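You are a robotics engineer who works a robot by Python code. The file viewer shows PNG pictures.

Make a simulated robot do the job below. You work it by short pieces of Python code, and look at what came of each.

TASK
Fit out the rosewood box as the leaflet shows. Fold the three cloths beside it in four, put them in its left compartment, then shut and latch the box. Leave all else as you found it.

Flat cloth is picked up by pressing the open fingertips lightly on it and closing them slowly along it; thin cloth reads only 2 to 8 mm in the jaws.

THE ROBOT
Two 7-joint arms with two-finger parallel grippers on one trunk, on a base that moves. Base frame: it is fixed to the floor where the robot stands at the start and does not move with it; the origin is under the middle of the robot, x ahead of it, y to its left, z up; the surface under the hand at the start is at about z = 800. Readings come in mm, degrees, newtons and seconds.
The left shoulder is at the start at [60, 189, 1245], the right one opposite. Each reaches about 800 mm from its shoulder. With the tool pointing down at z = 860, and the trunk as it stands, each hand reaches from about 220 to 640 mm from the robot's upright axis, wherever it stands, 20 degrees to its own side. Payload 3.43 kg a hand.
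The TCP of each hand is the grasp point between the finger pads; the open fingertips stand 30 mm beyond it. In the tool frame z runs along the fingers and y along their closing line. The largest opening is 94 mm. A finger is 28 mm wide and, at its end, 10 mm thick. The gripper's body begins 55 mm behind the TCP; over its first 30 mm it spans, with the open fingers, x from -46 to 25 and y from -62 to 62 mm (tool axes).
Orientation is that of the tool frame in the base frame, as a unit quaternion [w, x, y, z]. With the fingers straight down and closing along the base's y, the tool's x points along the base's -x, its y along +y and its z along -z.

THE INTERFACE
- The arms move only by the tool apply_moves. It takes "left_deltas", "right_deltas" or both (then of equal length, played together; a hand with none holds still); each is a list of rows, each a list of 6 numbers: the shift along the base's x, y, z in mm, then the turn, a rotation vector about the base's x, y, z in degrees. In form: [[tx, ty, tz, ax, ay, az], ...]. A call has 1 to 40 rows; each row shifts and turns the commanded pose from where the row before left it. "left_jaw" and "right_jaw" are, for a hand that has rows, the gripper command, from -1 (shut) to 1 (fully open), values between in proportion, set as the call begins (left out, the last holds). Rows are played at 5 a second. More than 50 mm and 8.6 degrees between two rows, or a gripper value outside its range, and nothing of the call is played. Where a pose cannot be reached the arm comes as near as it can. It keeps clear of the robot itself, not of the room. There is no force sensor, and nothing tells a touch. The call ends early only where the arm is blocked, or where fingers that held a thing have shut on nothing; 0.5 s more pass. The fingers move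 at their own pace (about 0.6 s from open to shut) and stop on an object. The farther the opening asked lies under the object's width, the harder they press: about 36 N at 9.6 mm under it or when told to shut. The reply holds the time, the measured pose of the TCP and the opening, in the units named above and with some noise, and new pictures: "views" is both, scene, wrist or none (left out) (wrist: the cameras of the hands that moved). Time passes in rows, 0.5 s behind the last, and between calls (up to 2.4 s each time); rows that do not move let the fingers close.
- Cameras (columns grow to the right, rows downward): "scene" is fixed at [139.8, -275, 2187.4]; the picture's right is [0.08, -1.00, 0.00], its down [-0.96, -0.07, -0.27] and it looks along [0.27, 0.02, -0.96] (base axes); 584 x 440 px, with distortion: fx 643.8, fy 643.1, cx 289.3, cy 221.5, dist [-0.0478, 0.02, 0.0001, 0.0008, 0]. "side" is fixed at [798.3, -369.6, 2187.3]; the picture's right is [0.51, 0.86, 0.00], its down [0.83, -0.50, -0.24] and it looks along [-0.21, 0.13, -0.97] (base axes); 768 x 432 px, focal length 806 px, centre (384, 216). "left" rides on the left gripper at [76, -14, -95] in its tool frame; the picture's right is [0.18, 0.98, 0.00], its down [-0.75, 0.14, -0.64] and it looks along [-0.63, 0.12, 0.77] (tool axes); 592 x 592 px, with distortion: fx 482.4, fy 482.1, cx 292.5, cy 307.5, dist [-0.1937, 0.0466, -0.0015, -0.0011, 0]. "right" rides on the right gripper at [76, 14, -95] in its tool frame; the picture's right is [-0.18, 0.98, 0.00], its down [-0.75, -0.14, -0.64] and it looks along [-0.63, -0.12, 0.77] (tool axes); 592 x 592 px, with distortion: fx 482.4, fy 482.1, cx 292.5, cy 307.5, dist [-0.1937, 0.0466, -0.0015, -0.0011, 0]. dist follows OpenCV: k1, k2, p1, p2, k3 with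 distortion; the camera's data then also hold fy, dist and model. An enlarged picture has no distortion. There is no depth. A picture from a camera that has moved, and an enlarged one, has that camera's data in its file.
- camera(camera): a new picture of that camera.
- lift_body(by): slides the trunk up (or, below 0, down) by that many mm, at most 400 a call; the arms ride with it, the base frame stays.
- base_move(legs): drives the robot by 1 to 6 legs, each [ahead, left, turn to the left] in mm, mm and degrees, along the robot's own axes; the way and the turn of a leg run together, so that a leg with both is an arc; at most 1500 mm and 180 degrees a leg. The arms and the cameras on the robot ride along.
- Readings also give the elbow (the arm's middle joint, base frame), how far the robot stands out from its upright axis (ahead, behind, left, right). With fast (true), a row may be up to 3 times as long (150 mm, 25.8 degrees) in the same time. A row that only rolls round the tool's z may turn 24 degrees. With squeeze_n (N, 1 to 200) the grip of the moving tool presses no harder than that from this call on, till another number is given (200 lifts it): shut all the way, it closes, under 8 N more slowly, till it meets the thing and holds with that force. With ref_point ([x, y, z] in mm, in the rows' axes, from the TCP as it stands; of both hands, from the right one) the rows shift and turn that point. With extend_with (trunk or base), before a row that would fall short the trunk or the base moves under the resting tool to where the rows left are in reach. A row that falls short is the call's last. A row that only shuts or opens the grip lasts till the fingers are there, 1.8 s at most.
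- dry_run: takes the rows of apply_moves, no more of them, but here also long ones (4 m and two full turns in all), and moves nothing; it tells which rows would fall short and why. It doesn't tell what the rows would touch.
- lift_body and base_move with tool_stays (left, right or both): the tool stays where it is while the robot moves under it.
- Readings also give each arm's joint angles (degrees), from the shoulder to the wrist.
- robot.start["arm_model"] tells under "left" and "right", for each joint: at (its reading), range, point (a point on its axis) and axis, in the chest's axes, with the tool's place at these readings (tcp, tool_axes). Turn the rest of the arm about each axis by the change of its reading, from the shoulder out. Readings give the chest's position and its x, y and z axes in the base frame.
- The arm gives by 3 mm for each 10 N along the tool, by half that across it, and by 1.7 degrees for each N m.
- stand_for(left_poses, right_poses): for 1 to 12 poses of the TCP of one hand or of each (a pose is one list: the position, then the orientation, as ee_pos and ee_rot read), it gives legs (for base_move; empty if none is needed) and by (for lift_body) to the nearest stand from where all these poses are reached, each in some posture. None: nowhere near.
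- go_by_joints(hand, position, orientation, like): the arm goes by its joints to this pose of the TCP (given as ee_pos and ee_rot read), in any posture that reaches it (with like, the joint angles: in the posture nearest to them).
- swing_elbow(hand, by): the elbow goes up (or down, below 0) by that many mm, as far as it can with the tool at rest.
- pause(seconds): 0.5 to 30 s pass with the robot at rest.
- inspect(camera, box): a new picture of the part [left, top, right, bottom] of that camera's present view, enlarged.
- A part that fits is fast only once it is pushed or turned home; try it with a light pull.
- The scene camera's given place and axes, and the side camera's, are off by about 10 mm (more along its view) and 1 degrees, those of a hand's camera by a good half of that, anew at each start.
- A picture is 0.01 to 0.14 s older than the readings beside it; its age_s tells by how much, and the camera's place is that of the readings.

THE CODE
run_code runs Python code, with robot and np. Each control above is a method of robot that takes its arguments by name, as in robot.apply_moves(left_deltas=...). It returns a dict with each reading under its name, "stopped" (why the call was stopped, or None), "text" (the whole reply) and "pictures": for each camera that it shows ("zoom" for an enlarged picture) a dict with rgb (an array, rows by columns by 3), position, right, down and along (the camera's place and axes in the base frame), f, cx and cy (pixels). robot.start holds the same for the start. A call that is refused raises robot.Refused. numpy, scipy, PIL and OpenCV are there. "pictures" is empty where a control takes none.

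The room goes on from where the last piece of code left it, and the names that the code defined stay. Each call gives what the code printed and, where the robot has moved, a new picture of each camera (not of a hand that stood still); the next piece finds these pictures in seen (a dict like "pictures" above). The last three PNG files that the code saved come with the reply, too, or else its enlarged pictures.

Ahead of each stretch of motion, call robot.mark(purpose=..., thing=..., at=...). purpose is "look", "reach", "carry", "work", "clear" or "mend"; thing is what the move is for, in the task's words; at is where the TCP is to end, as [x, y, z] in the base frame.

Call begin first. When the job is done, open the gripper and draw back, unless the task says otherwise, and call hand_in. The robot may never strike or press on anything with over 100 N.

Request:
begin()

```text
The code runs in /workdir/runs/start0.
time: 0.0
left_ee_pos: [411.5, -31.4, 1005.0]
left_ee_rot: [-0.005, -0.003, 1.0, 0.001]
left_opening: 94.1
left_joint angles: [-31.9, 38.2, 18.6, 93.4, 0.5, 30.3, 31.7]
left_elbow: [272.1, 56.9, 1427.9]
right_ee_pos: [234.0, -339.4, 1030.8]
right_ee_rot: [-0.003, 0.0, 1.0, 0.003]
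right_opening: 94.1
right_joint angles: [40.8, 11.0, 29.1, 132.2, -0.1, 8.1, -40.7]
right_elbow: [179.9, -293.0, 1499.9]
trunk travel left (down, up): [-817.0, 173.0]
robot x, y, heading: [-0.8, -1.4, -0.2]
stands out: [470.0, 230.0, 280.0, 400.0]
chest position: [1.3, -1.4, 1244.8]
chest axes: [[1.0, 0.0, -0.0013], [0.0, 1.0, 0.0012], [0.0013, -0.0012, 1.0]]
at 0 s; pictures: scene, right, left, side
```

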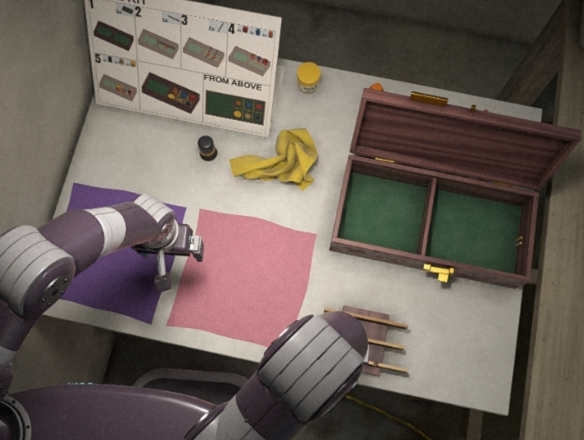

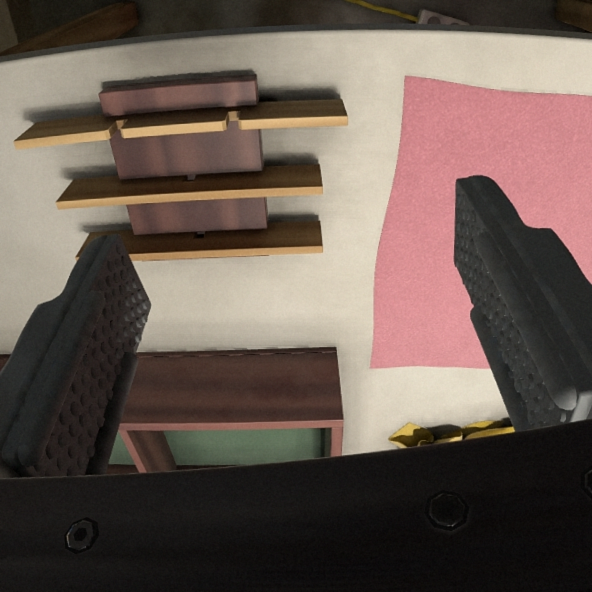

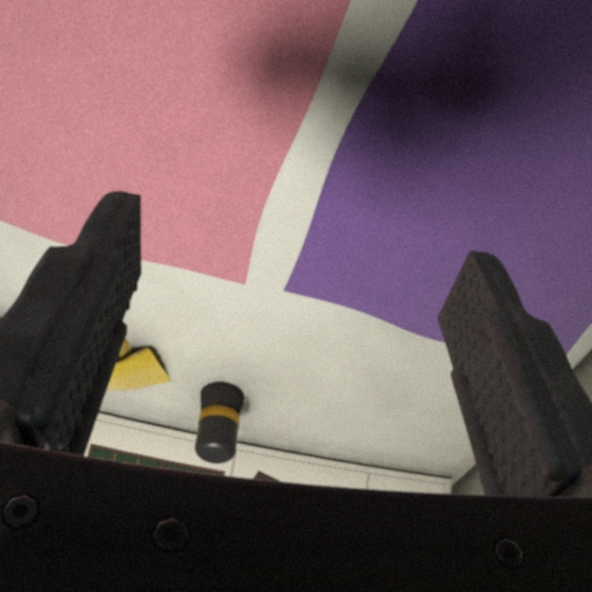

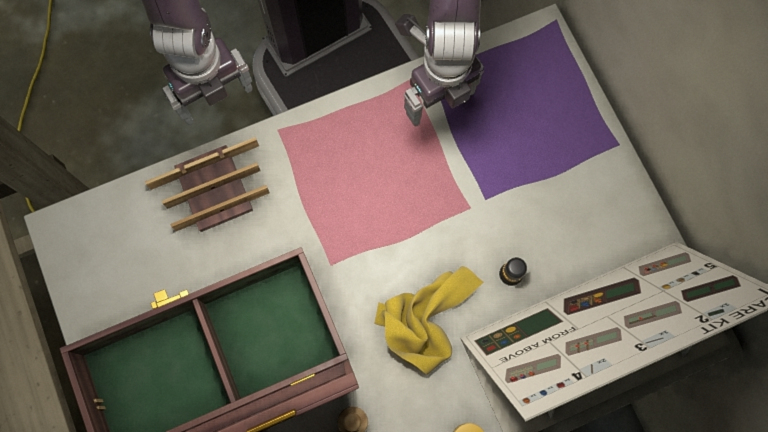

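```python
from PIL import Image
import cv2
def save(p,name,scale=1):
    im=Image.fromarray(np.asarray(p['rgb'] if isinstance(p,dict) else p).astype(np.uint8))
    if scale!=1: im=im.resize((int(im.width*scale),int(im.height*scale)),Image.LANCZOS)
    im.save(name)
r=robot.inspect(camera='scene',box=[80,0,290,140])
print(r['text']); print({k:v for k,v in r['pictures']['zoom'].items() if k!='rgb'}, r['pictures']['zoom']['rgb'].shape)
save(r['pictures']['zoom'],'a.png')
r=robot.inspect(camera='side',box=[455,235,768,432])
save(r['pictures']['zoom'],'b.png')
print(robot.start.keys())
print(robot.start['arm_model'])
```

```text
2.75 times; it has an f, cx and cy of its own
{'position': array([ 139.8, -275. , 2187.4]), 'right': array([ 0.0773, -0.997 ,  0.    ]), 'down': array([-0.9586, -0.0743, -0.2749]), 'along': array([ 0.274 ,  0.0213, -0.9615]), 'f': 1770.7, 'cx': 582.1, 'cy': 628.3, 'age_s': 0.091} (443, 584, 3)
dict_keys(['stopped', 'text', 'time', 'left_ee_pos', 'left_ee_rot', 'left_opening', 'left_joint angles', 'left_elbow', 'right_ee_pos', 'right_ee_rot', 'right_opening', 'right_joint angles', 'right_elbow', 'trunk travel left (down, up)', 'robot x, y, heading', 'stands out', 'chest position', 'chest axes', 'pictures', 'arm_model'])
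{'left': {'at': [-31.87, 38.17, 18.56, 93.42, 0.49, 30.27, 31.74], 'range': [[-129.0, 129.0], [-18.0, 155.0], [-26.0, 95.0], [2.0, 147.0], [-164.0, 164.0], [-115.0, 55.0], [-172.0, 172.0]], 'point': [[58.6, 190.3, -99.8], [58.4, 190.4, 0.2], [141.6, 138.7, 125.2], [270.4, 58.7, 183.6], [332.6, 20.0, 125.9], [410.5, -28.6, -33.5], [410.0, -28.6, -103.5]], 'axis': [[-0.0013, 0.0012, 1.0], [0.528, 0.8492, -0.0004], [0.528, 0.8492, -0.0004], [0.528, 0.8492, -0.0004], [-0.4237, 0.2639, 0.8665], [0.5217, 0.8531, -0.0046], [0.0072, 0.001, 1.0]], 'slides': [False, False, False, False, False, False, False], 'tcp': [409.1, -28.8, -238.5], 'tool_axes': [[-1.0, -0.0051, 0.0072], [-0.0051, 1.0, -0.001], [-0.0072, -0.001, -1.0]]}, 'right': {'at': [40.84, 11.01, 29.09, 132.2, -0.07, 8.06, -40.72], 'range': [[-129.0, 129.0], [-18.0, 155.0], [-26.0, 95.0], [2.0, 147.0], [-164.0, 164.0], [-115.0, 55.0], [-172.0, 172.0]], 'point': [[58.6, -187.4, -99.3], [58.4, -187.3, 0.7], [81.2, -206.9, 156.6], [178.5, -291.0, 255.9], [213.4, -321.2, 174.9], [232.2, -337.5, -7.3], [232.0, -337.3, -77.3]], 'axis': [[0.0013, -0.0012, -1.0], [0.654, 0.7565, -0.0001], [0.654, 0.7565, -0.0001], [0.654, 0.7565, -0.0001], [0.1026, -0.0889, -0.9907], [0.653, 0.7573, -0.0003], [-0.0036, 0.0027, -1.0]], 'slides': [False, False, False, False, False, False, False], 'tcp': [231.5, -337.0, -212.3], 'tool_axes': [[-1.0, 0.0009, 0.0036], [0.0009, 1.0, 0.0027], [-0.0036, 0.0027, -1.0]]}}
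at 0 s; pictures: a.png, b.png
```

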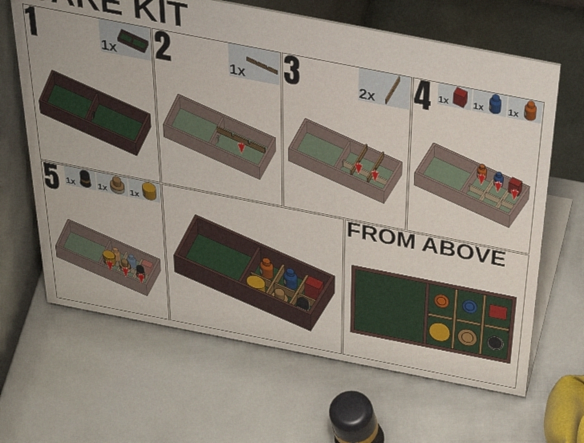

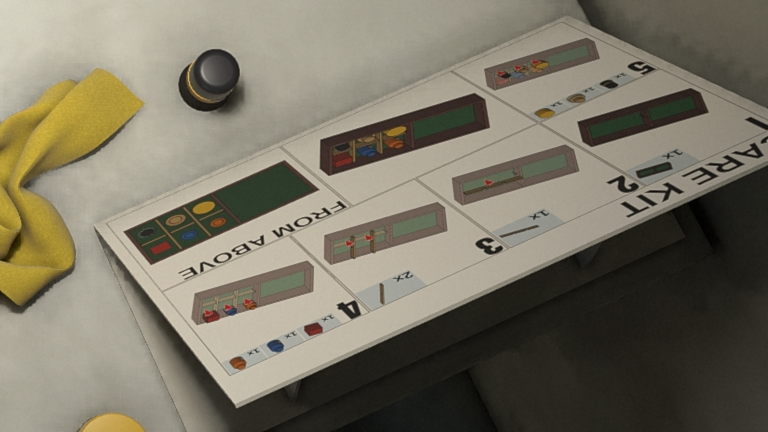

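```python
r=robot.inspect(camera='scene',box=[195,70,275,130]); save(r['pictures']['zoom'],'a.png',1.5)
r=robot.inspect(camera='scene',box=[180,15,280,90]); save(r['pictures']['zoom'],'b.png',1.5)
r=robot.inspect(camera='scene',box=[90,50,200,125]); save(r['pictures']['zoom'],'c.png',1.5)
```

```text
at 0 s; pictures: a.png, b.png, c.png
```

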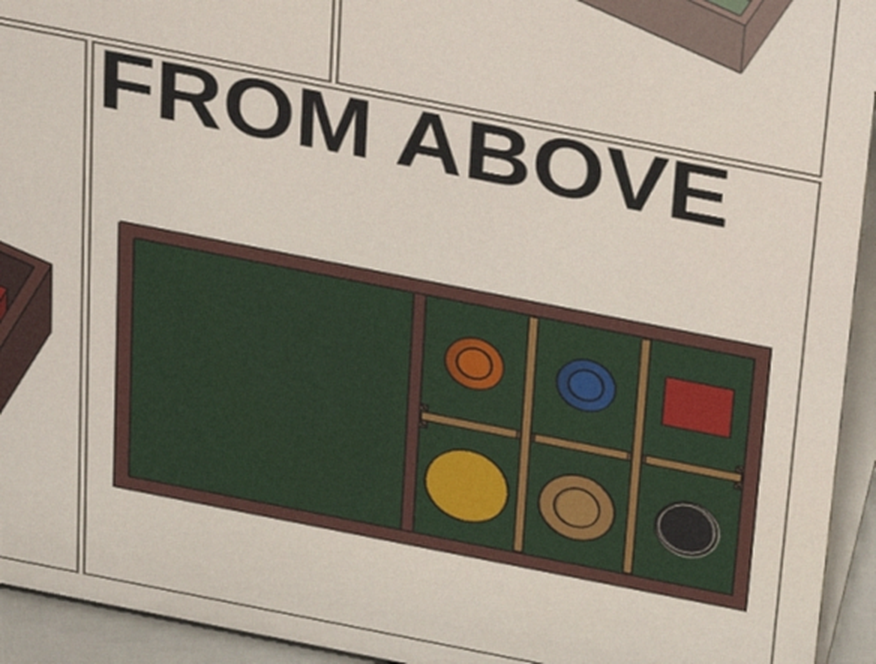

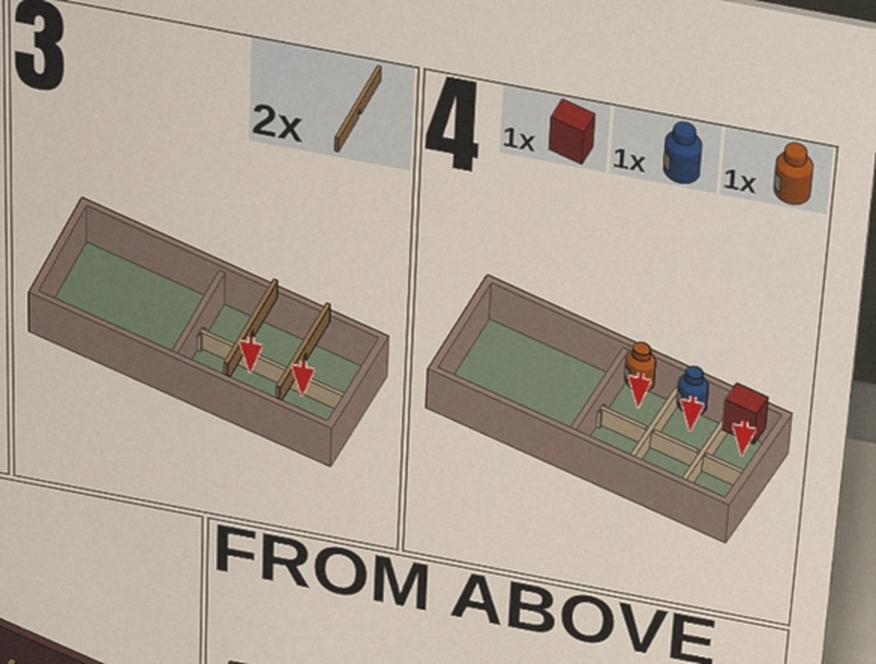

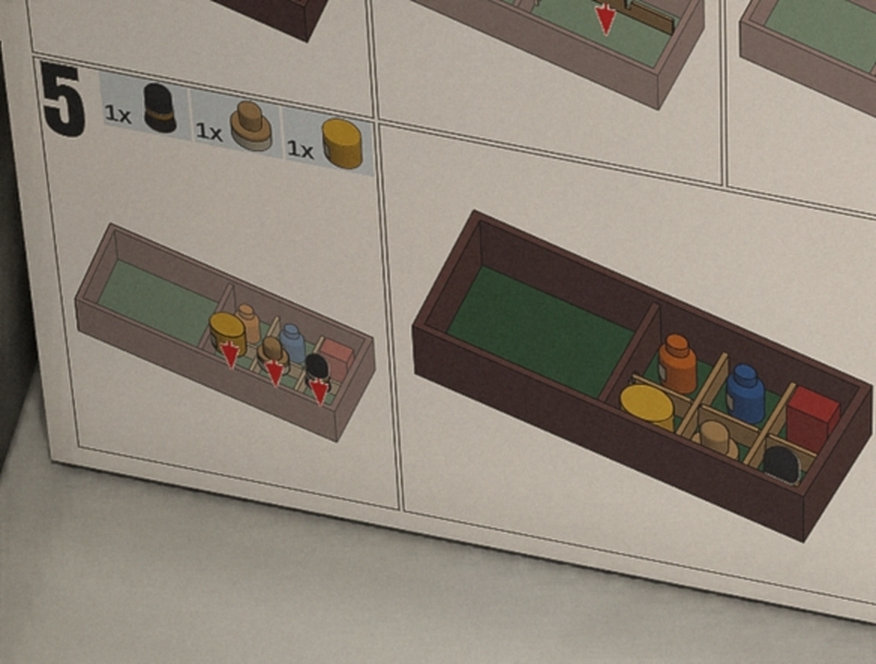

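```python
r=robot.inspect(camera='scene',box=[280,40,584,300]); save(r['pictures']['zoom'],'a.png',1.5)
r=robot.inspect(camera='side',box=[40,230,400,432]); save(r['pictures']['zoom'],'b.png',1.5)
r=robot.inspect(camera='side',box=[130,120,290,250]); save(r['pictures']['zoom'],'c.png',1.5)
```

```text
at 0 s; pictures: a.png, b.png, c.png
```

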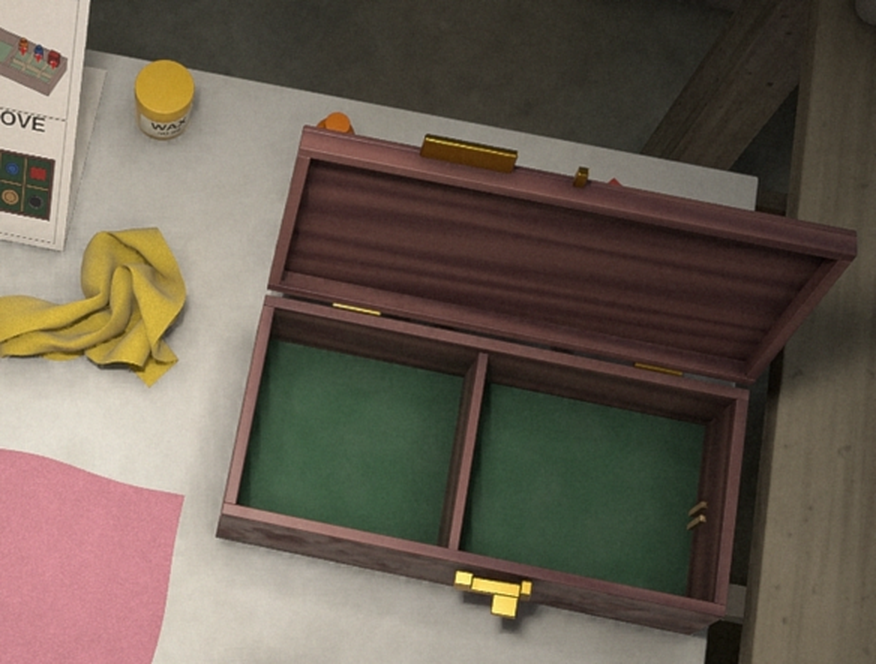

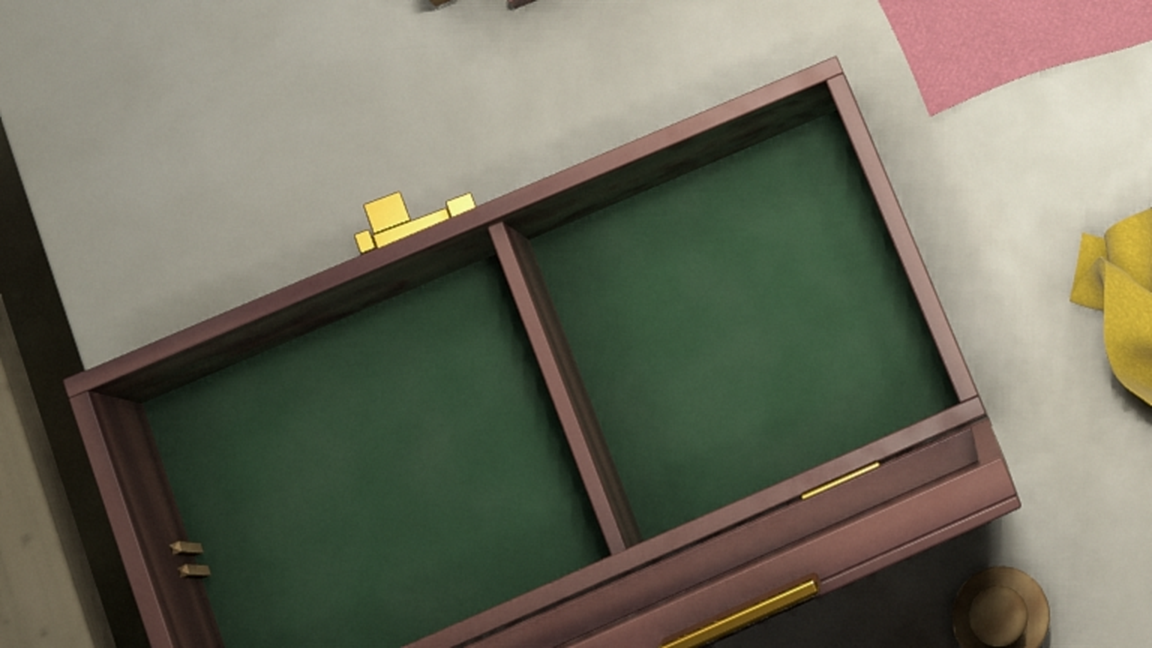

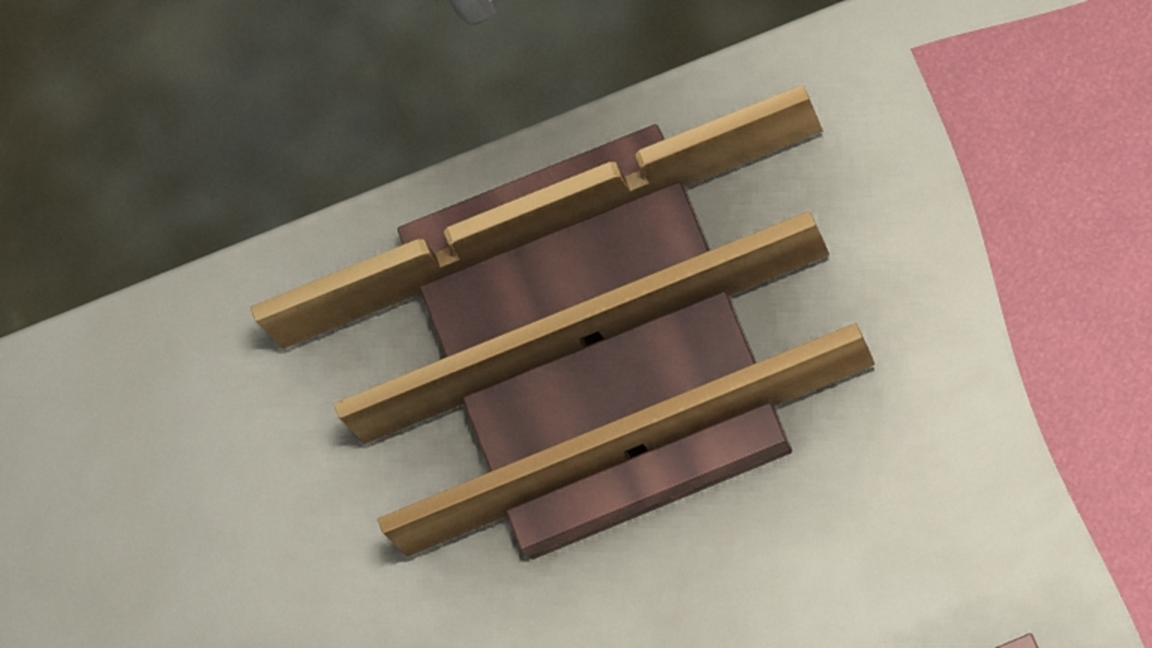

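```python
r=robot.inspect(camera='scene',box=[405,245,475,297]); save(r['pictures']['zoom'],'a.png',1.5)
r=robot.inspect(camera='scene',box=[400,70,500,130]); save(r['pictures']['zoom'],'b.png',1.5)
r=robot.inspect(camera='scene',box=[90,0,190,75]); save(r['pictures']['zoom'],'c.png',1.5)
```

```text
at 0 s; pictures: a.png, b.png, c.png
```

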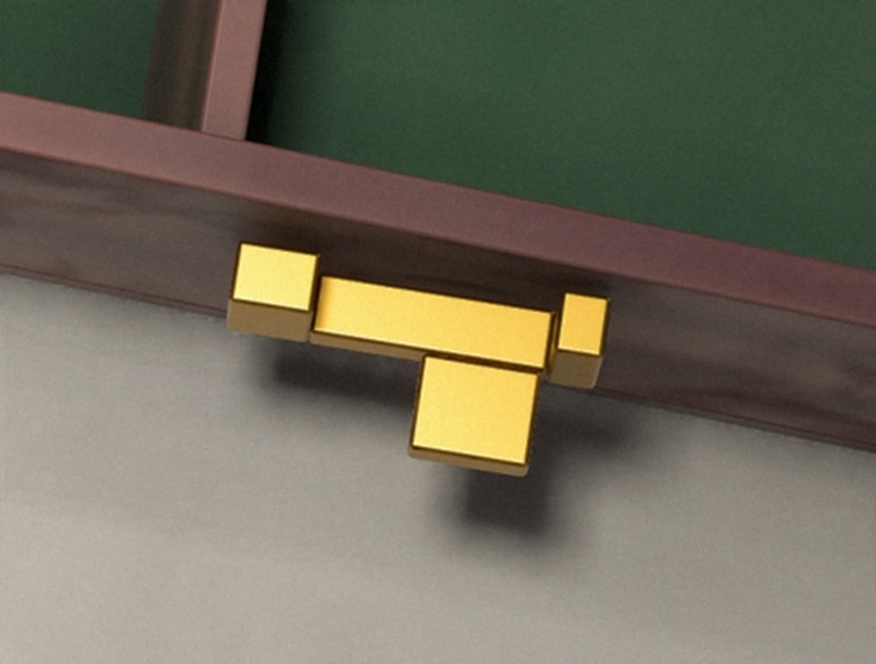

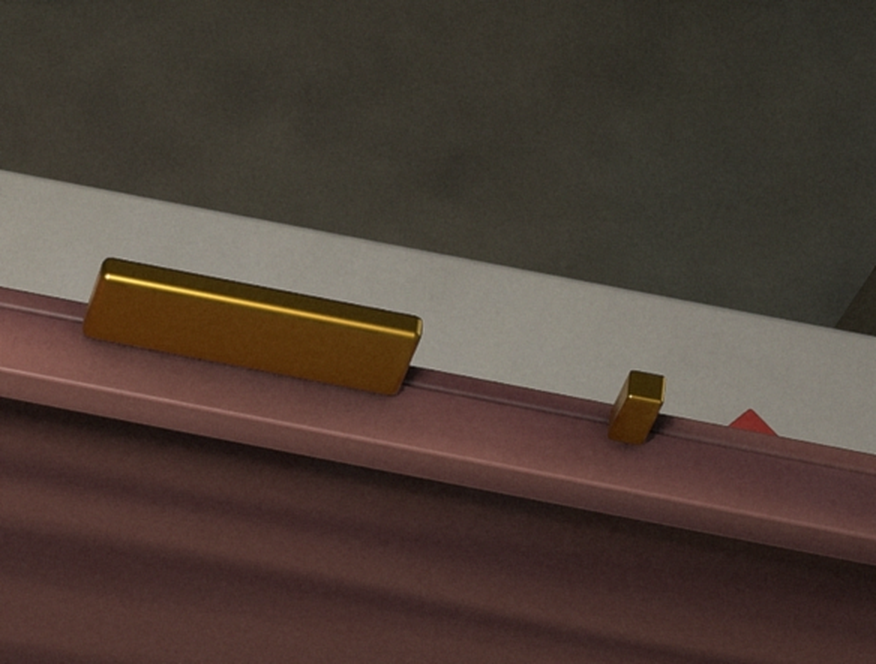

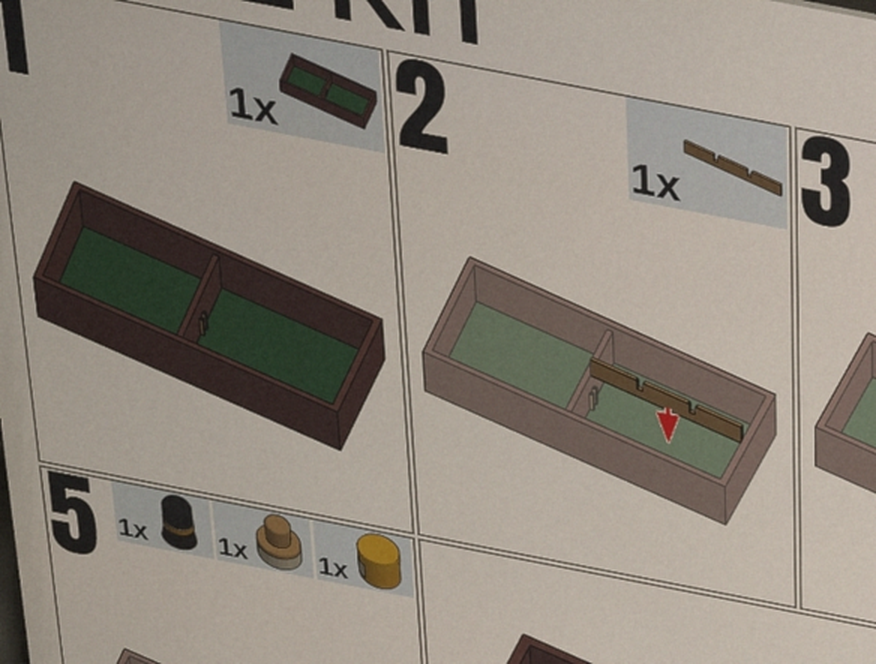

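```python
P0=robot.start['pictures']
for k,p in P0.items():
    print(k,{kk:(np.round(v,4).tolist() if isinstance(v,np.ndarray) else v) for kk,v in p.items() if kk!='rgb'})
def ray(p,u,v):
    f=p['f']; fy=p.get('fy',f)
    if p.get('dist') is not None:
        K=np.array([[f,0,p['cx']],[0,fy,p['cy']],[0,0,1.]])
        n=cv2.undistortPointsIter(np.array([[[u,v]]],float),K,np.array(p['dist'],float),None,None,(cv2.TERM_CRITERIA_COUNT|cv2.TERM_CRITERIA_EPS,100,1e-9))[0,0]
    else: n=np.array([(u-p['cx'])/f,(v-p['cy'])/fy])
    d=n[0]*np.array(p['right'])+n[1]*np.array(p['down'])+np.array(p['along'])
    return np.array(p['position'],float),d/np.linalg.norm(d)
def onz(p,u,v,z):
    o,d=ray(p,u,v); return o+d*(z-o[2])/d[2]
def proj(p,X):
    X=np.atleast_2d(np.array(X,float))-np.array(p['position'])
    c=np.stack([X@np.array(p['right']),X@np.array(p['down']),X@np.array(p['along'])],1)
    x=c[:,0]/c[:,2]; y=c[:,1]/c[:,2]
    if p.get('dist') is not None:
        k1,k2,p1,p2,k3=p['dist']; r2=x*x+y*y; rad=1+k1*r2+k2*r2**2+k3*r2**3
        x,y=x*rad+2*p1*x*y+p2*(r2+2*x*x), y*rad+p1*(r2+2*y*y)+2*p2*x*y
    return np.stack([x*p['f']+p['cx'],y*p.get('fy',p['f'])+p['cy']],1)
def tri(*obs):
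    A=np.zeros((3,3));b=np.zeros(3);R=[]
    for p,u,v in obs:
        o,d=ray(p,u,v); M=np.eye(3)-np.outer(d,d); A+=M;b+=M@o;R.append((o,M))
    X=np.linalg.solve(A,b); return X,[round(float(np.linalg.norm(M@(X-o))),1) for o,M in R]
np.set_printoptions(precision=1,suppress=True)
S=P0['scene'];D=P0['side'];L0=P0['left'];R0=P0['right']
print('pink far-right',tri((S,316.5,234),(D,332.5,264.5),(R0,371,367)))
print('pink far-left',tri((S,200.5,209),(D,470.5,208),(L0,246,284)))
print('purple far-right',tri((S,185.5,207),(D,486,199),(L0,285,290)))
print('purple far-left',tri((S,74,183.5),(D,619.5,145)))
print('pink near-right',tri((D,278,129),(R0,405,76)))
for n,(u,v) in dict(pfr=(316.5,234),pfl=(200.5,209),vfr=(185.5,207),vfl=(74,183.5),pnl=(166.5,325),vnr=(153,323),t1=(509,414),t2=(542,108)).items(): print(n,onz(S,u,v,800))
for n,(u,v) in dict(pfr=(332.5,264.5),pfl=(470.5,208),vfr=(486,199),vfl=(619.5,145),vnl=(556,20),pnr=(278,129),t1=(24,216),t0=(556,4)).items(): print(n,onz(D,u,v,800))
print(onz(R0,371,367,800),onz(R0,405,76,800),onz(L0,246,284,800),onz(L0,285,290,800))
```

```text
scene {'position': [139.8, -275.0, 2187.4], 'right': [0.0773, -0.997, 0.0], 'down': [-0.9586, -0.0743, -0.2749], 'along': [0.274, 0.0213, -0.9615], 'f': 643.8, 'cx': 289.3, 'cy': 221.5, 'fy': 643.1, 'dist': [-0.0478, 0.02, 0.0001, 0.0008, 0.0], 'model': 'radial', 'age_s': 0.091}
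right {'position': [158.8, -326.0, 1125.9], 'right': [0.1857, 0.9826, 0.0043], 'down': [0.7568, -0.1459, 0.6371], 'along': [0.6267, -0.1151, -0.7708], 'f': 482.4, 'cx': 292.5, 'cy': 307.5, 'fy': 482.1, 'dist': [-0.1937, 0.0466, -0.0015, -0.0011, 0.0], 'model': 'radial', 'age_s': 0.025}
left {'position': [336.5, -46.1, 1100.1], 'right': [-0.1887, 0.9821, 0.0033], 'down': [0.7588, 0.1436, 0.6354], 'along': [0.6234, 0.1223, -0.7722], 'f': 482.4, 'cx': 292.5, 'cy': 307.5, 'fy': 482.1, 'dist': [-0.1937, 0.0466, -0.0015, -0.0011, 0.0], 'model': 'radial', 'age_s': 0.02}
side {'position': [798.3, -369.6, 2187.3], 'right': [0.5137, 0.858, 0.0], 'down': [0.8319, -0.4981, -0.2446], 'along': [-0.2098, 0.1256, -0.9696], 'f': 806.1, 'cx': 384.0, 'cy': 216.0, 'age_s': 0.056}
pink far-right (array([ 520.7, -310.4,  788.5]), [7.2, 4.1, 4.0])
pink far-left (array([560. , -42.3, 792.4]), [8.6, 6.8, 7.6])
purple far-right (array([560.4,  -9.7, 793.8]), [8.0, 6.8, 5.9])
purple far-left (array([598.7, 265.7, 762.6]), [3.6, 3.6])
pink near-right (array([ 250.1, -266.4,  781.3]), [4.1, 4.1])
pfr [ 510.9 -307.   800. ]
pfl [549.  -42.2 800. ]
vfr [551.   -7.8 800. ]
vfl [587.5 255.2 800. ]
pnl [283.9   1.  800. ]
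vnr [285.8  30.7 800. ]
t1 [ 154.7 -732.1  800. ]
t2 [ 862.  -821.8  800. ]
pfr [ 526.9 -312.1  800. ]
pfl [564.6 -50.3 800. ]
vfr [564.8 -17.7 800. ]
vfl [603.7 245.2 800. ]
vnl [337.3 285.5 800. ]
pnr [ 258.3 -271.7  800. ]
t1 [ 169.9 -738.1  800. ]
t0 [309.5 304.2 800. ]
[ 513.4 -312.7  800. ] [ 244.6 -265.7  800. ] [562.3 -38.5 800. ] [562.4  -7.7 800. ]
at 0 s; pictures: none, as the robot has not moved
```

```python
Z={}
def zoom(name,cam,box,scale=1.5,fn=None):
    r=robot.inspect(camera=cam,box=list(box)); p=dict(r['pictures']['zoom'])
    im=Image.fromarray(p['rgb']); W,H=int(im.width*scale),int(im.height*scale)
    im=im.resize((W,H),Image.LANCZOS)
    p['rgb']=np.asarray(im); p['f']*=scale; p['cx']=(p['cx']+.5)*scale-.5; p['cy']=(p['cy']+.5)*scale-.5; p['cam']=cam
    Z[name]=p; im.save(fn or name+'.png'); return p
zoom('s_box','scene',[320,140,550,300],2)
zoom('d_box','side',[50,235,370,432],1.5)
zoom('d_div','side',[130,120,290,250],1.5)
```

```text
at 0 s; pictures: s_box.png, d_box.png, d_div.png
```

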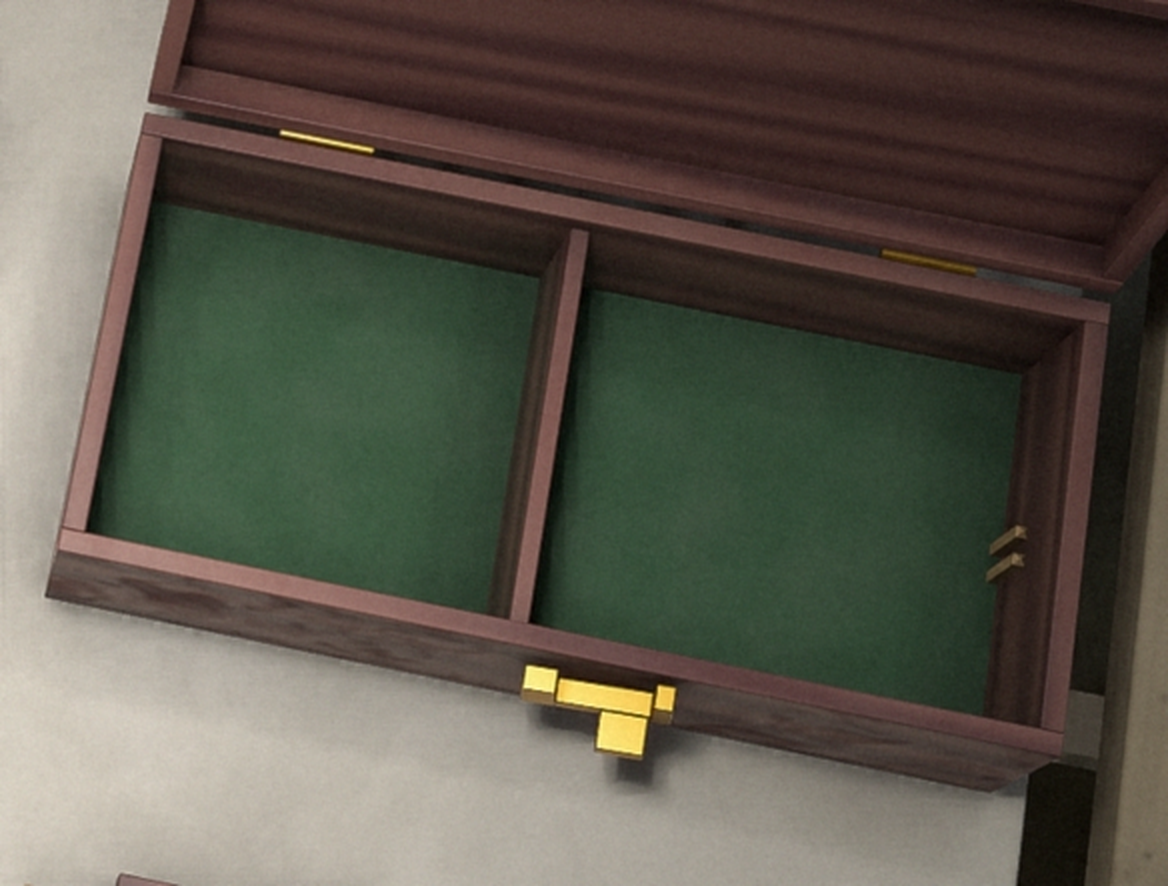

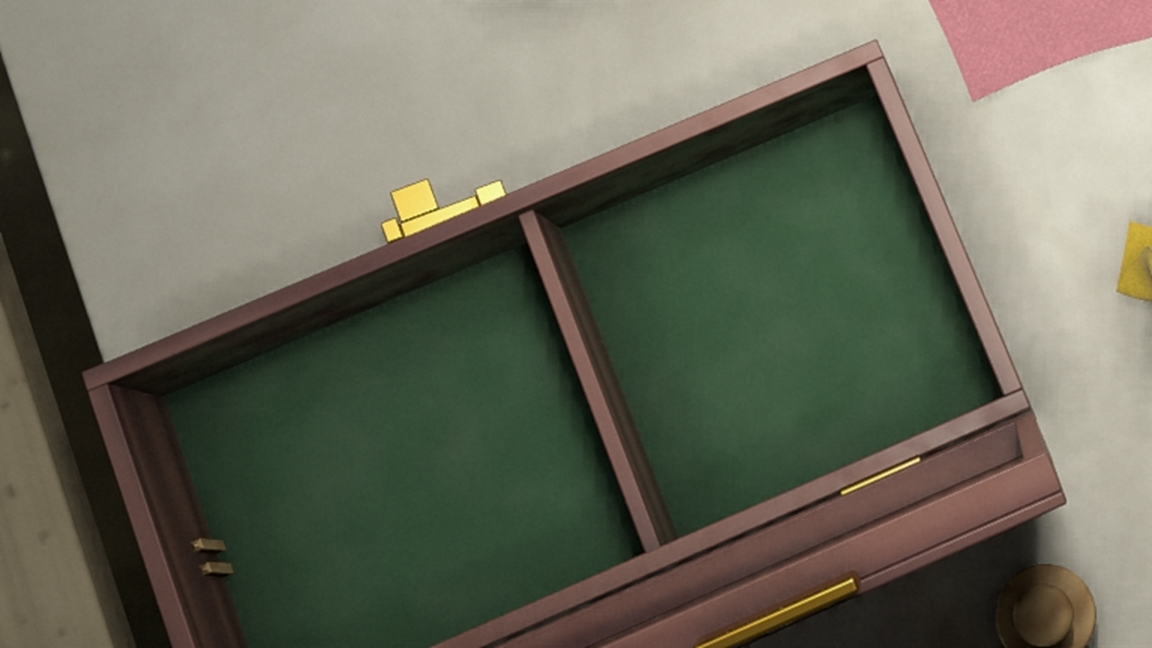

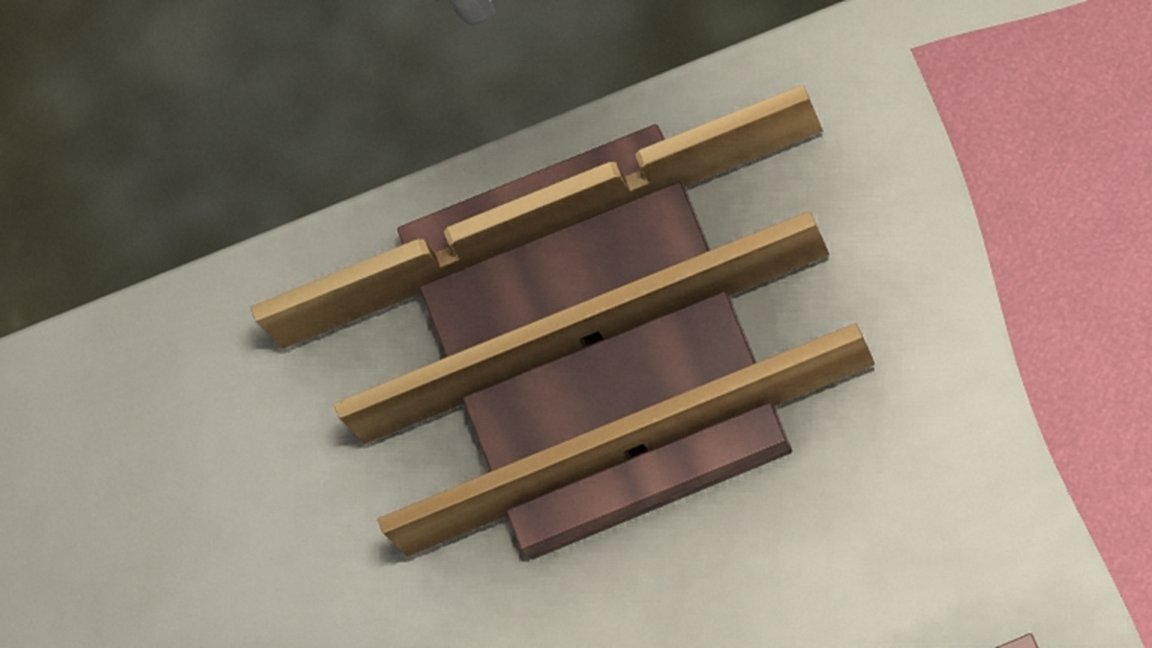

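```python
zoom('s_lid','scene',[340,70,584,200],2)
zoom('r_div','right',[0,50,420,470],2)
zoom('s_div','scene',[300,290,430,390],1.5)
```

```text
at 0 s; pictures: s_lid.png, r_div.png, s_div.png
```

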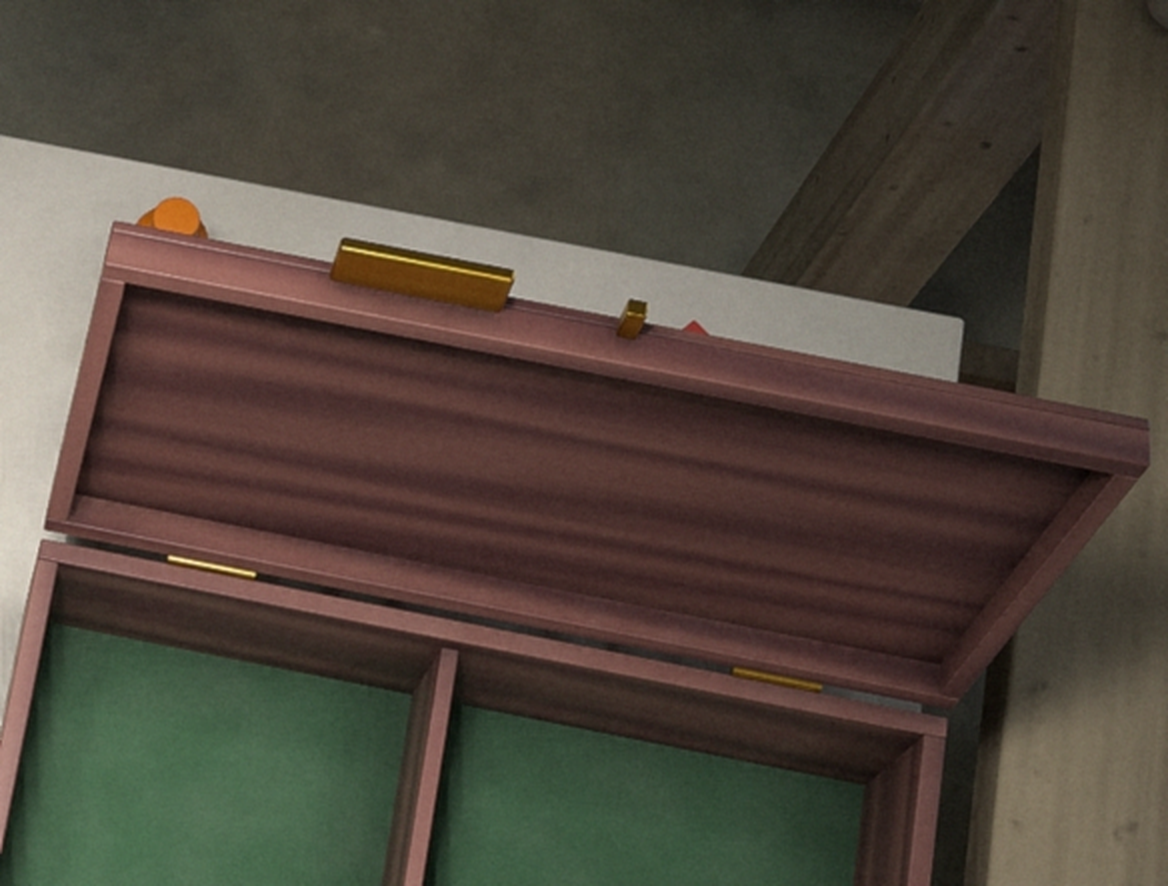

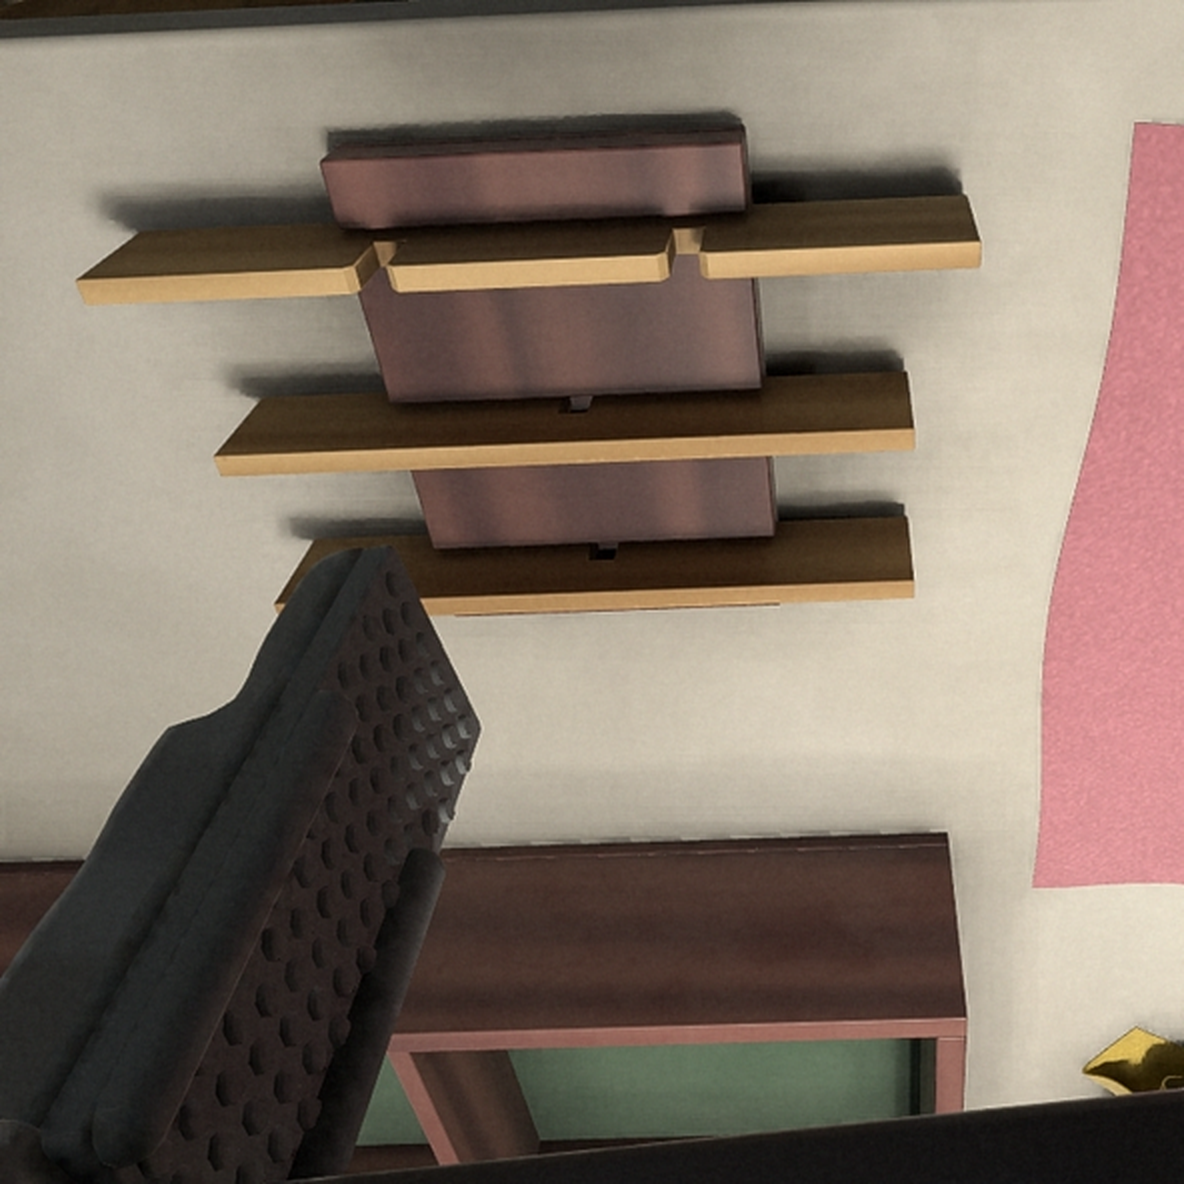

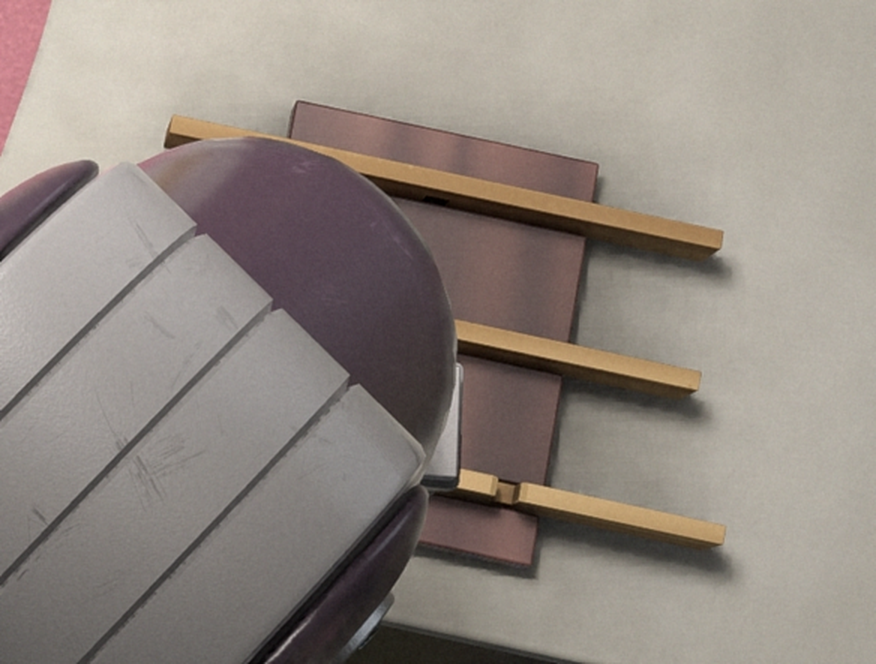

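```python
from scipy.spatial.transform import Rotation as Rot
from scipy.optimize import least_squares
def Rq(q): return Rot.from_quat([q[1],q[2],q[3],q[0]])
for k in P0: P0[k]['cam']=k
Z['S']=S;Z['D']=D;Z['L0']=L0;Z['R0']=R0
CORR={c:np.zeros(6) for c in ['scene','side','left','right']}  # in camera axes: shift mm, turn deg
def cor(p,C=None):
    c=(C or CORR)[p['cam']]
    A=np.stack([p['right'],p['down'],p['along']],1)
    U,_,Vt=np.linalg.svd(A);A=U@Vt
    B=A@Rot.from_rotvec(np.radians(c[3:])).as_matrix()
    q=dict(p); q['position']=np.array(p['position'])+A@c[:3]; q['right'],q['down'],q['along']=B.T
    return q
OBS={}
def ob(img,**kw):
    for n,uv in kw.items(): OBS.setdefault(n,{})[img]=uv
ob('s_box',rFL=(59,549),tFL=(46,597),rFR=(1061,755),rBL=(145,113),rBR=(1109,305),riFL=(86,531),riBL=(161,138),riBR=(1085,321),riFR=(1041,728),rmFL=(510,619),rmFR=(528,623),rmBL=(570,229),rmBR=(588,232),laL=(596,748),laR=(642,756),h1=(280,132),h2=(374,150),tFR=(991,792))
ob('d_box',rFL=(877,40),rFR=(82,372),rBL=(1029,407),riFL=(866,65),riFR=(105,385),riBL=(1002,395),rmFL=(534,210),rmFR=(518,216),rmBL=(662,546),rmBR=(645,553),laL=(428,179),laR=(390,193),h1=(919,459),h2=(842,493),tpfr=(973,101))
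ob('d_div',d0Ln=(805,86),d0Lf=(809,97),d0Rn=(250,308),d0Rf=(255,320),d1Ln=(811,211),d1Lf=(815,223),d1Rn=(334,404),d1Rf=(339,416),d2Ln=(857,323),d2Lf=(861,335),d2Rn=(378,519),d2Rf=(383,531),tpnr=(911,48))
ob('r_div',d0Ln=(980,240),d0Lf=(981,266),d0Rn=(77,281),d0Rf=(85,304),d1Ln=(914,429),d1Lf=(914,448),d1Rn=(215,457),d1Rf=(221,475),d2Ln=(914,581),d2Lf=(913,596),d2Rn=(275,605),rFL=(966,1018),tFL=(947,833),riFL=(936,1037),rmFL=(410,1051),rmFR=(388,1052),tpfr=(1033,887),tpnr=(1135,122))
ob('s_div',d2Lf=(172,115),d2Rf=(723,231),d2Rn=(722,246),d1Rf=(701,372),d1Rn=(700,387),d0Rf=(725,526),d0Rn=(724,541))
ob('S',tpfr=(316.5,234),tpfl=(200.5,209),tvfr=(185.5,207),tvfl=(74,183.5),tc1=(509,414))
ob('D',tpfl=(470.5,208),tvfr=(486,199),tvfl=(619.5,145),tc1=(24,216))
ob('L0',tpfl=(246,284),tvfr=(285,290))
POSEERR={}
def BA(verbose=True,planes=('t','r','d'),extra=None):
    names=list(OBS); cams=list(CORR)
    X0=[]
    for n in names:
        o=[(cor(Z[i]),*uv) for i,uv in OBS[n].items()]
        X0.append(PT[n] if n in PT else (tri(*o)[0] if len(o)>1 else onz(*o[0],850)))
    imgs=sorted({i for n in names for i in OBS[n]})
    # hand pictures taken from one pose share a small pose error
    keys=sorted({(Z[i]['cam'],)+tuple(np.round(np.array(Z[i]['position'])/4)) for i in imgs if Z[i]['cam'] in('left','right')})
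    kidx={i:keys.index((Z[i]['cam'],)+tuple(np.round(np.array(Z[i]['position'])/4))) for i in imgs if Z[i]['cam'] in('left','right')}
    per={i:[(j,OBS[n][i]) for j,n in enumerate(names) if i in OBS[n]] for i in imgs}
    nk=len(keys); npl=len(planes)
    x0=np.concatenate([np.concatenate([CORR[c] for c in cams]),[PL.get(k,850) for k in planes],np.zeros(6*nk),np.ravel(X0)])
    def un(x): return {c:x[6*i:6*i+6] for i,c in enumerate(cams)},x[24:24+npl],x[24+npl:24+npl+6*nk].reshape(-1,6),x[24+npl+6*nk:].reshape(-1,3)
    def res(x,show=False):
        C,pl,E,X=un(x); r=[]
        for c in cams: r+=list(C[c]/(np.array([7,7,12,.7,.7,.7]) if c in('scene','side') else np.array([3.5,3.5,4,.45,.45,.45])))
        r+=list((E/np.array([1.2,1.2,1.2,.15,.15,.15])).ravel())
        for i in imgs:
            C2=dict(C)
            if i in kidx: C2[Z[i]['cam']]=C[Z[i]['cam']]+E[kidx[i]]
            js=[j for j,_ in per[i]]; e=proj(cor(Z[i],C2),X[js])-np.array([uv for _,uv in per[i]])
            r+=list((e/(1.5 if Z[i]['f']>900 else 1.0)).ravel())
            if show:
                print(i,'rms',np.sqrt((e**2).mean()).round(2),[(names[j],ee.round(1).tolist()) for j,ee in zip(js,e) if np.abs(ee).max()>3])
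        for j,n in enumerate(names):
            if n[0] in planes: r.append((X[j,2]-pl[planes.index(n[0])])/(1.0 if n[0]=='t' else .4))
        if extra: r+=list(extra(dict(zip(names,X)),pl))
        return np.array(r)
    s=least_squares(res,x0,loss='soft_l1',f_scale=2.5)
    C,pl,E,X=un(s.x)
    CORR.update(C); PT.update(dict(zip(names,X))); PL.update(dict(zip(planes,pl)))
    if verbose:
        res(s.x,True); print({c:np.round(v,2).tolist() for c,v in C.items()},PL)
PT={};PL={'t':800,'r':885,'d':845}
BA()
for n in PT: print(n,PT[n])
```

```text
D rms 0.45 []
L0 rms 0.35 []
S rms 0.58 []
d_box rms 1.38 [('rmBL', [-1.8, -3.3]), ('rmBR', [-0.8, -3.6])]
d_div rms 0.61 []
r_div rms 1.95 [('rmFL', [-6.9, -0.1]), ('rmFR', [-8.4, -0.5])]
s_box rms 1.55 [('rmFL', [-2.9, -3.9]), ('rmFR', [-2.1, -3.9]), ('rmBL', [0.1, -4.3]), ('rmBR', [0.8, -3.4])]
s_div rms 0.84 []
{'scene': [-7.46, -0.05, -7.16, 0.27, 0.48, 0.06], 'side': [0.81, -2.95, -3.95, 0.36, -0.09, 0.26], 'left': [-2.83, -1.38, -1.1, 0.15, -0.3, 0.02], 'right': [1.07, 0.68, 2.24, -0.58, 0.03, -0.47]} {'t': np.float64(805.8635504009987), 'r': np.float64(888.2671846665233), 'd': np.float64(845.7054685886283)}
rFL [ 481.5 -341.5  888.5]
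tFL [ 480.9 -342.   805.7]
rFR [ 425.1 -755.   888.4]
rBL [ 678.3 -367.7  888.3]
rBR [ 622.8 -781.9  888.3]
riFL [ 490.  -352.4  888.5]
riBL [ 666.9 -375.4  888.4]
riBR [ 614.7 -771.4  888.3]
riFR [ 436.1 -747.6  888.3]
rmFL [ 467.4 -527.9  888.1]
rmFR [ 466.3 -535.7  888.1]
rmBL [ 641.6 -552.   888. ]
rmBR [ 640.4 -560.   888.1]
laL [ 419.7 -570.8  862.6]
laR [ 417.1 -589.6  865.6]
h1 [ 672.2 -425.6  893.9]
h2 [ 666.9 -465.7  894.3]
tFR [ 425.2 -755.3  805.9]
tpfr [ 516.3 -312.6  805.7]
d0Ln [ 255.3 -310.2  845.5]
d0Lf [ 260.7 -310.7  845.8]
d0Rn [ 227.4 -516.3  845.5]
d0Rf [ 232.3 -516.9  845.8]
d1Ln [ 298.  -331.1  845.7]
d1Lf [ 302.9 -331.9  845.8]
d1Rn [ 274.1 -507.5  845.6]
d1Rf [ 278.8 -508.   845.8]
d2Ln [ 342.5 -337.3  845.7]
d2Lf [ 347.2 -338.   845.7]
d2Rn [ 318.7 -513.6  845.8]
d2Rf [ 323.5 -513.8  845.8]
tpnr [ 247.4 -268.2  806. ]
tpfl [555.4 -44.7 805.9]
tvfr [555.8 -13.9 805.9]
tvfl [594.8 249.9 805.8]
tc1 [ 157.2 -734.5  806. ]
at 0 s; pictures: none, as the robot has not moved
```

```python
for n in ['rmFL','rmFR','rmBL','rmBR']:
    OBS[n[1:]]=OBS.pop(n); PT[n[1:]]=PT.pop(n)
ob('s_lid',lidTLb=(115,222),lidTLf=(104,266),rBL=(41,540),rBR=(947,718),h1=(168,557),h2=(256,575))
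ob('d_box',lidTLb=(1066,503),lidTLf=(1046,453))
BA()
for n in PT: print(n,PT[n])
def C(n): return cor(Z[n])
zt=PL['t']
print('orange',onz(C('s_lid'),177,216,zt+70),'tan',onz(C('d_box'),1044,614,zt+55),onz(C('d_box'),1046,614,zt+25),'red',onz(C('s_lid'),694,321,zt+60))
print('table far',onz(C('s_lid'),0,135,zt),onz(C('s_lid'),963,320,zt))
print('lid TR',onz(C('s_lid'),1148,421,PT['lidTLb'][2]))
zoom('s_left','scene',[180,50,340,200],1.5)
zoom('d_left','side',[320,240,560,432],1.5)
```

```text
D rms 0.42 []
L0 rms 0.36 []
S rms 0.54 []
d_box rms 0.78 []
d_div rms 0.57 []
r_div rms 1.88 [('mFL', [-6.5, -1.2]), ('mFR', [-8.1, -1.2])]
s_box rms 1.21 [('mFL', [-2.6, -4.2]), ('mFR', [-1.9, -4.1])]
s_div rms 0.85 []
s_lid rms 0.47 []
{'scene': [-6.78, -4.85, -4.6, -0.0, 0.38, 0.14], 'side': [-0.8, -1.02, -1.95, 0.54, -0.01, 0.28], 'left': [-2.02, -1.89, -1.1, 0.2, -0.21, 0.02], 'right': [0.88, 0.36, 1.05, -0.43, 0.28, -0.3]} {'t': np.float64(806.395220704005), 'r': np.float64(889.2839614134137), 'd': np.float64(845.8654248396689)}
rFL [ 479.5 -339.8  889.3]
tFL [ 478.6 -339.9  806.4]
rFR [ 423.1 -752.   889.3]
rBL [ 675.7 -365.9  889.2]
rBR [ 619.6 -778.6  889.3]
riFL [ 487.9 -350.7  889.3]
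riBL [ 664.5 -373.8  889.3]
riBR [ 611.3 -768.   889.3]
riFR [ 434.1 -744.6  889.2]
laL [ 417.7 -568.7  861.9]
laR [ 415.1 -587.4  864.9]
h1 [ 670.1 -423.9  892.4]
h2 [ 664.7 -464.2  892.2]
tFR [ 422.5 -752.3  806.4]
tpfr [ 514.4 -310.5  806.2]
d0Ln [ 253.8 -308.3  845.7]
d0Lf [ 259.2 -308.9  846. ]
d0Rn [ 225.8 -514.1  845.7]
d0Rf [ 230.6 -514.7  845.9]
d1Ln [ 296.4 -329.3  845.9]
d1Lf [ 301.4 -330.1  846. ]
d1Rn [ 272.4 -505.2  845.8]
d1Rf [ 277.1 -505.8  845.9]
d2Ln [ 340.9 -335.5  845.9]
d2Lf [ 345.6 -336.2  846. ]
d2Rn [ 316.9 -511.3  845.8]
d2Rf [ 321.8 -511.6  845.9]
tpnr [ 245.8 -266.1  806.6]
tpfl [553.6 -43.4 806.4]
tvfr [554.  -12.7 806.5]
tvfl [593.1 250.9 806.3]
tc1 [ 155.6 -731.7  806.5]
mFL [ 465.8 -526.1  886.8]
mFR [ 464.6 -533.8  887. ]
mBL [ 640.3 -551.5  878.9]
mBR [ 639.1 -559.5  879.7]
lidTLb [ 735.2 -373.9 1084.4]
lidTLf [ 714.  -370.4 1087. ]
orange [ 851.8 -423.7  876.4] tan [ 762.6 -410.4  861.4] [ 762.3 -410.5  831.4] red [ 820.5 -673.6  866.4]
table far [ 928.3 -340.6  806.4] [ 861.9 -826.4  806.4]
lid TR [ 679.2 -786.1 1084.4]
at 0 s; pictures: s_left.png, d_left.png
```

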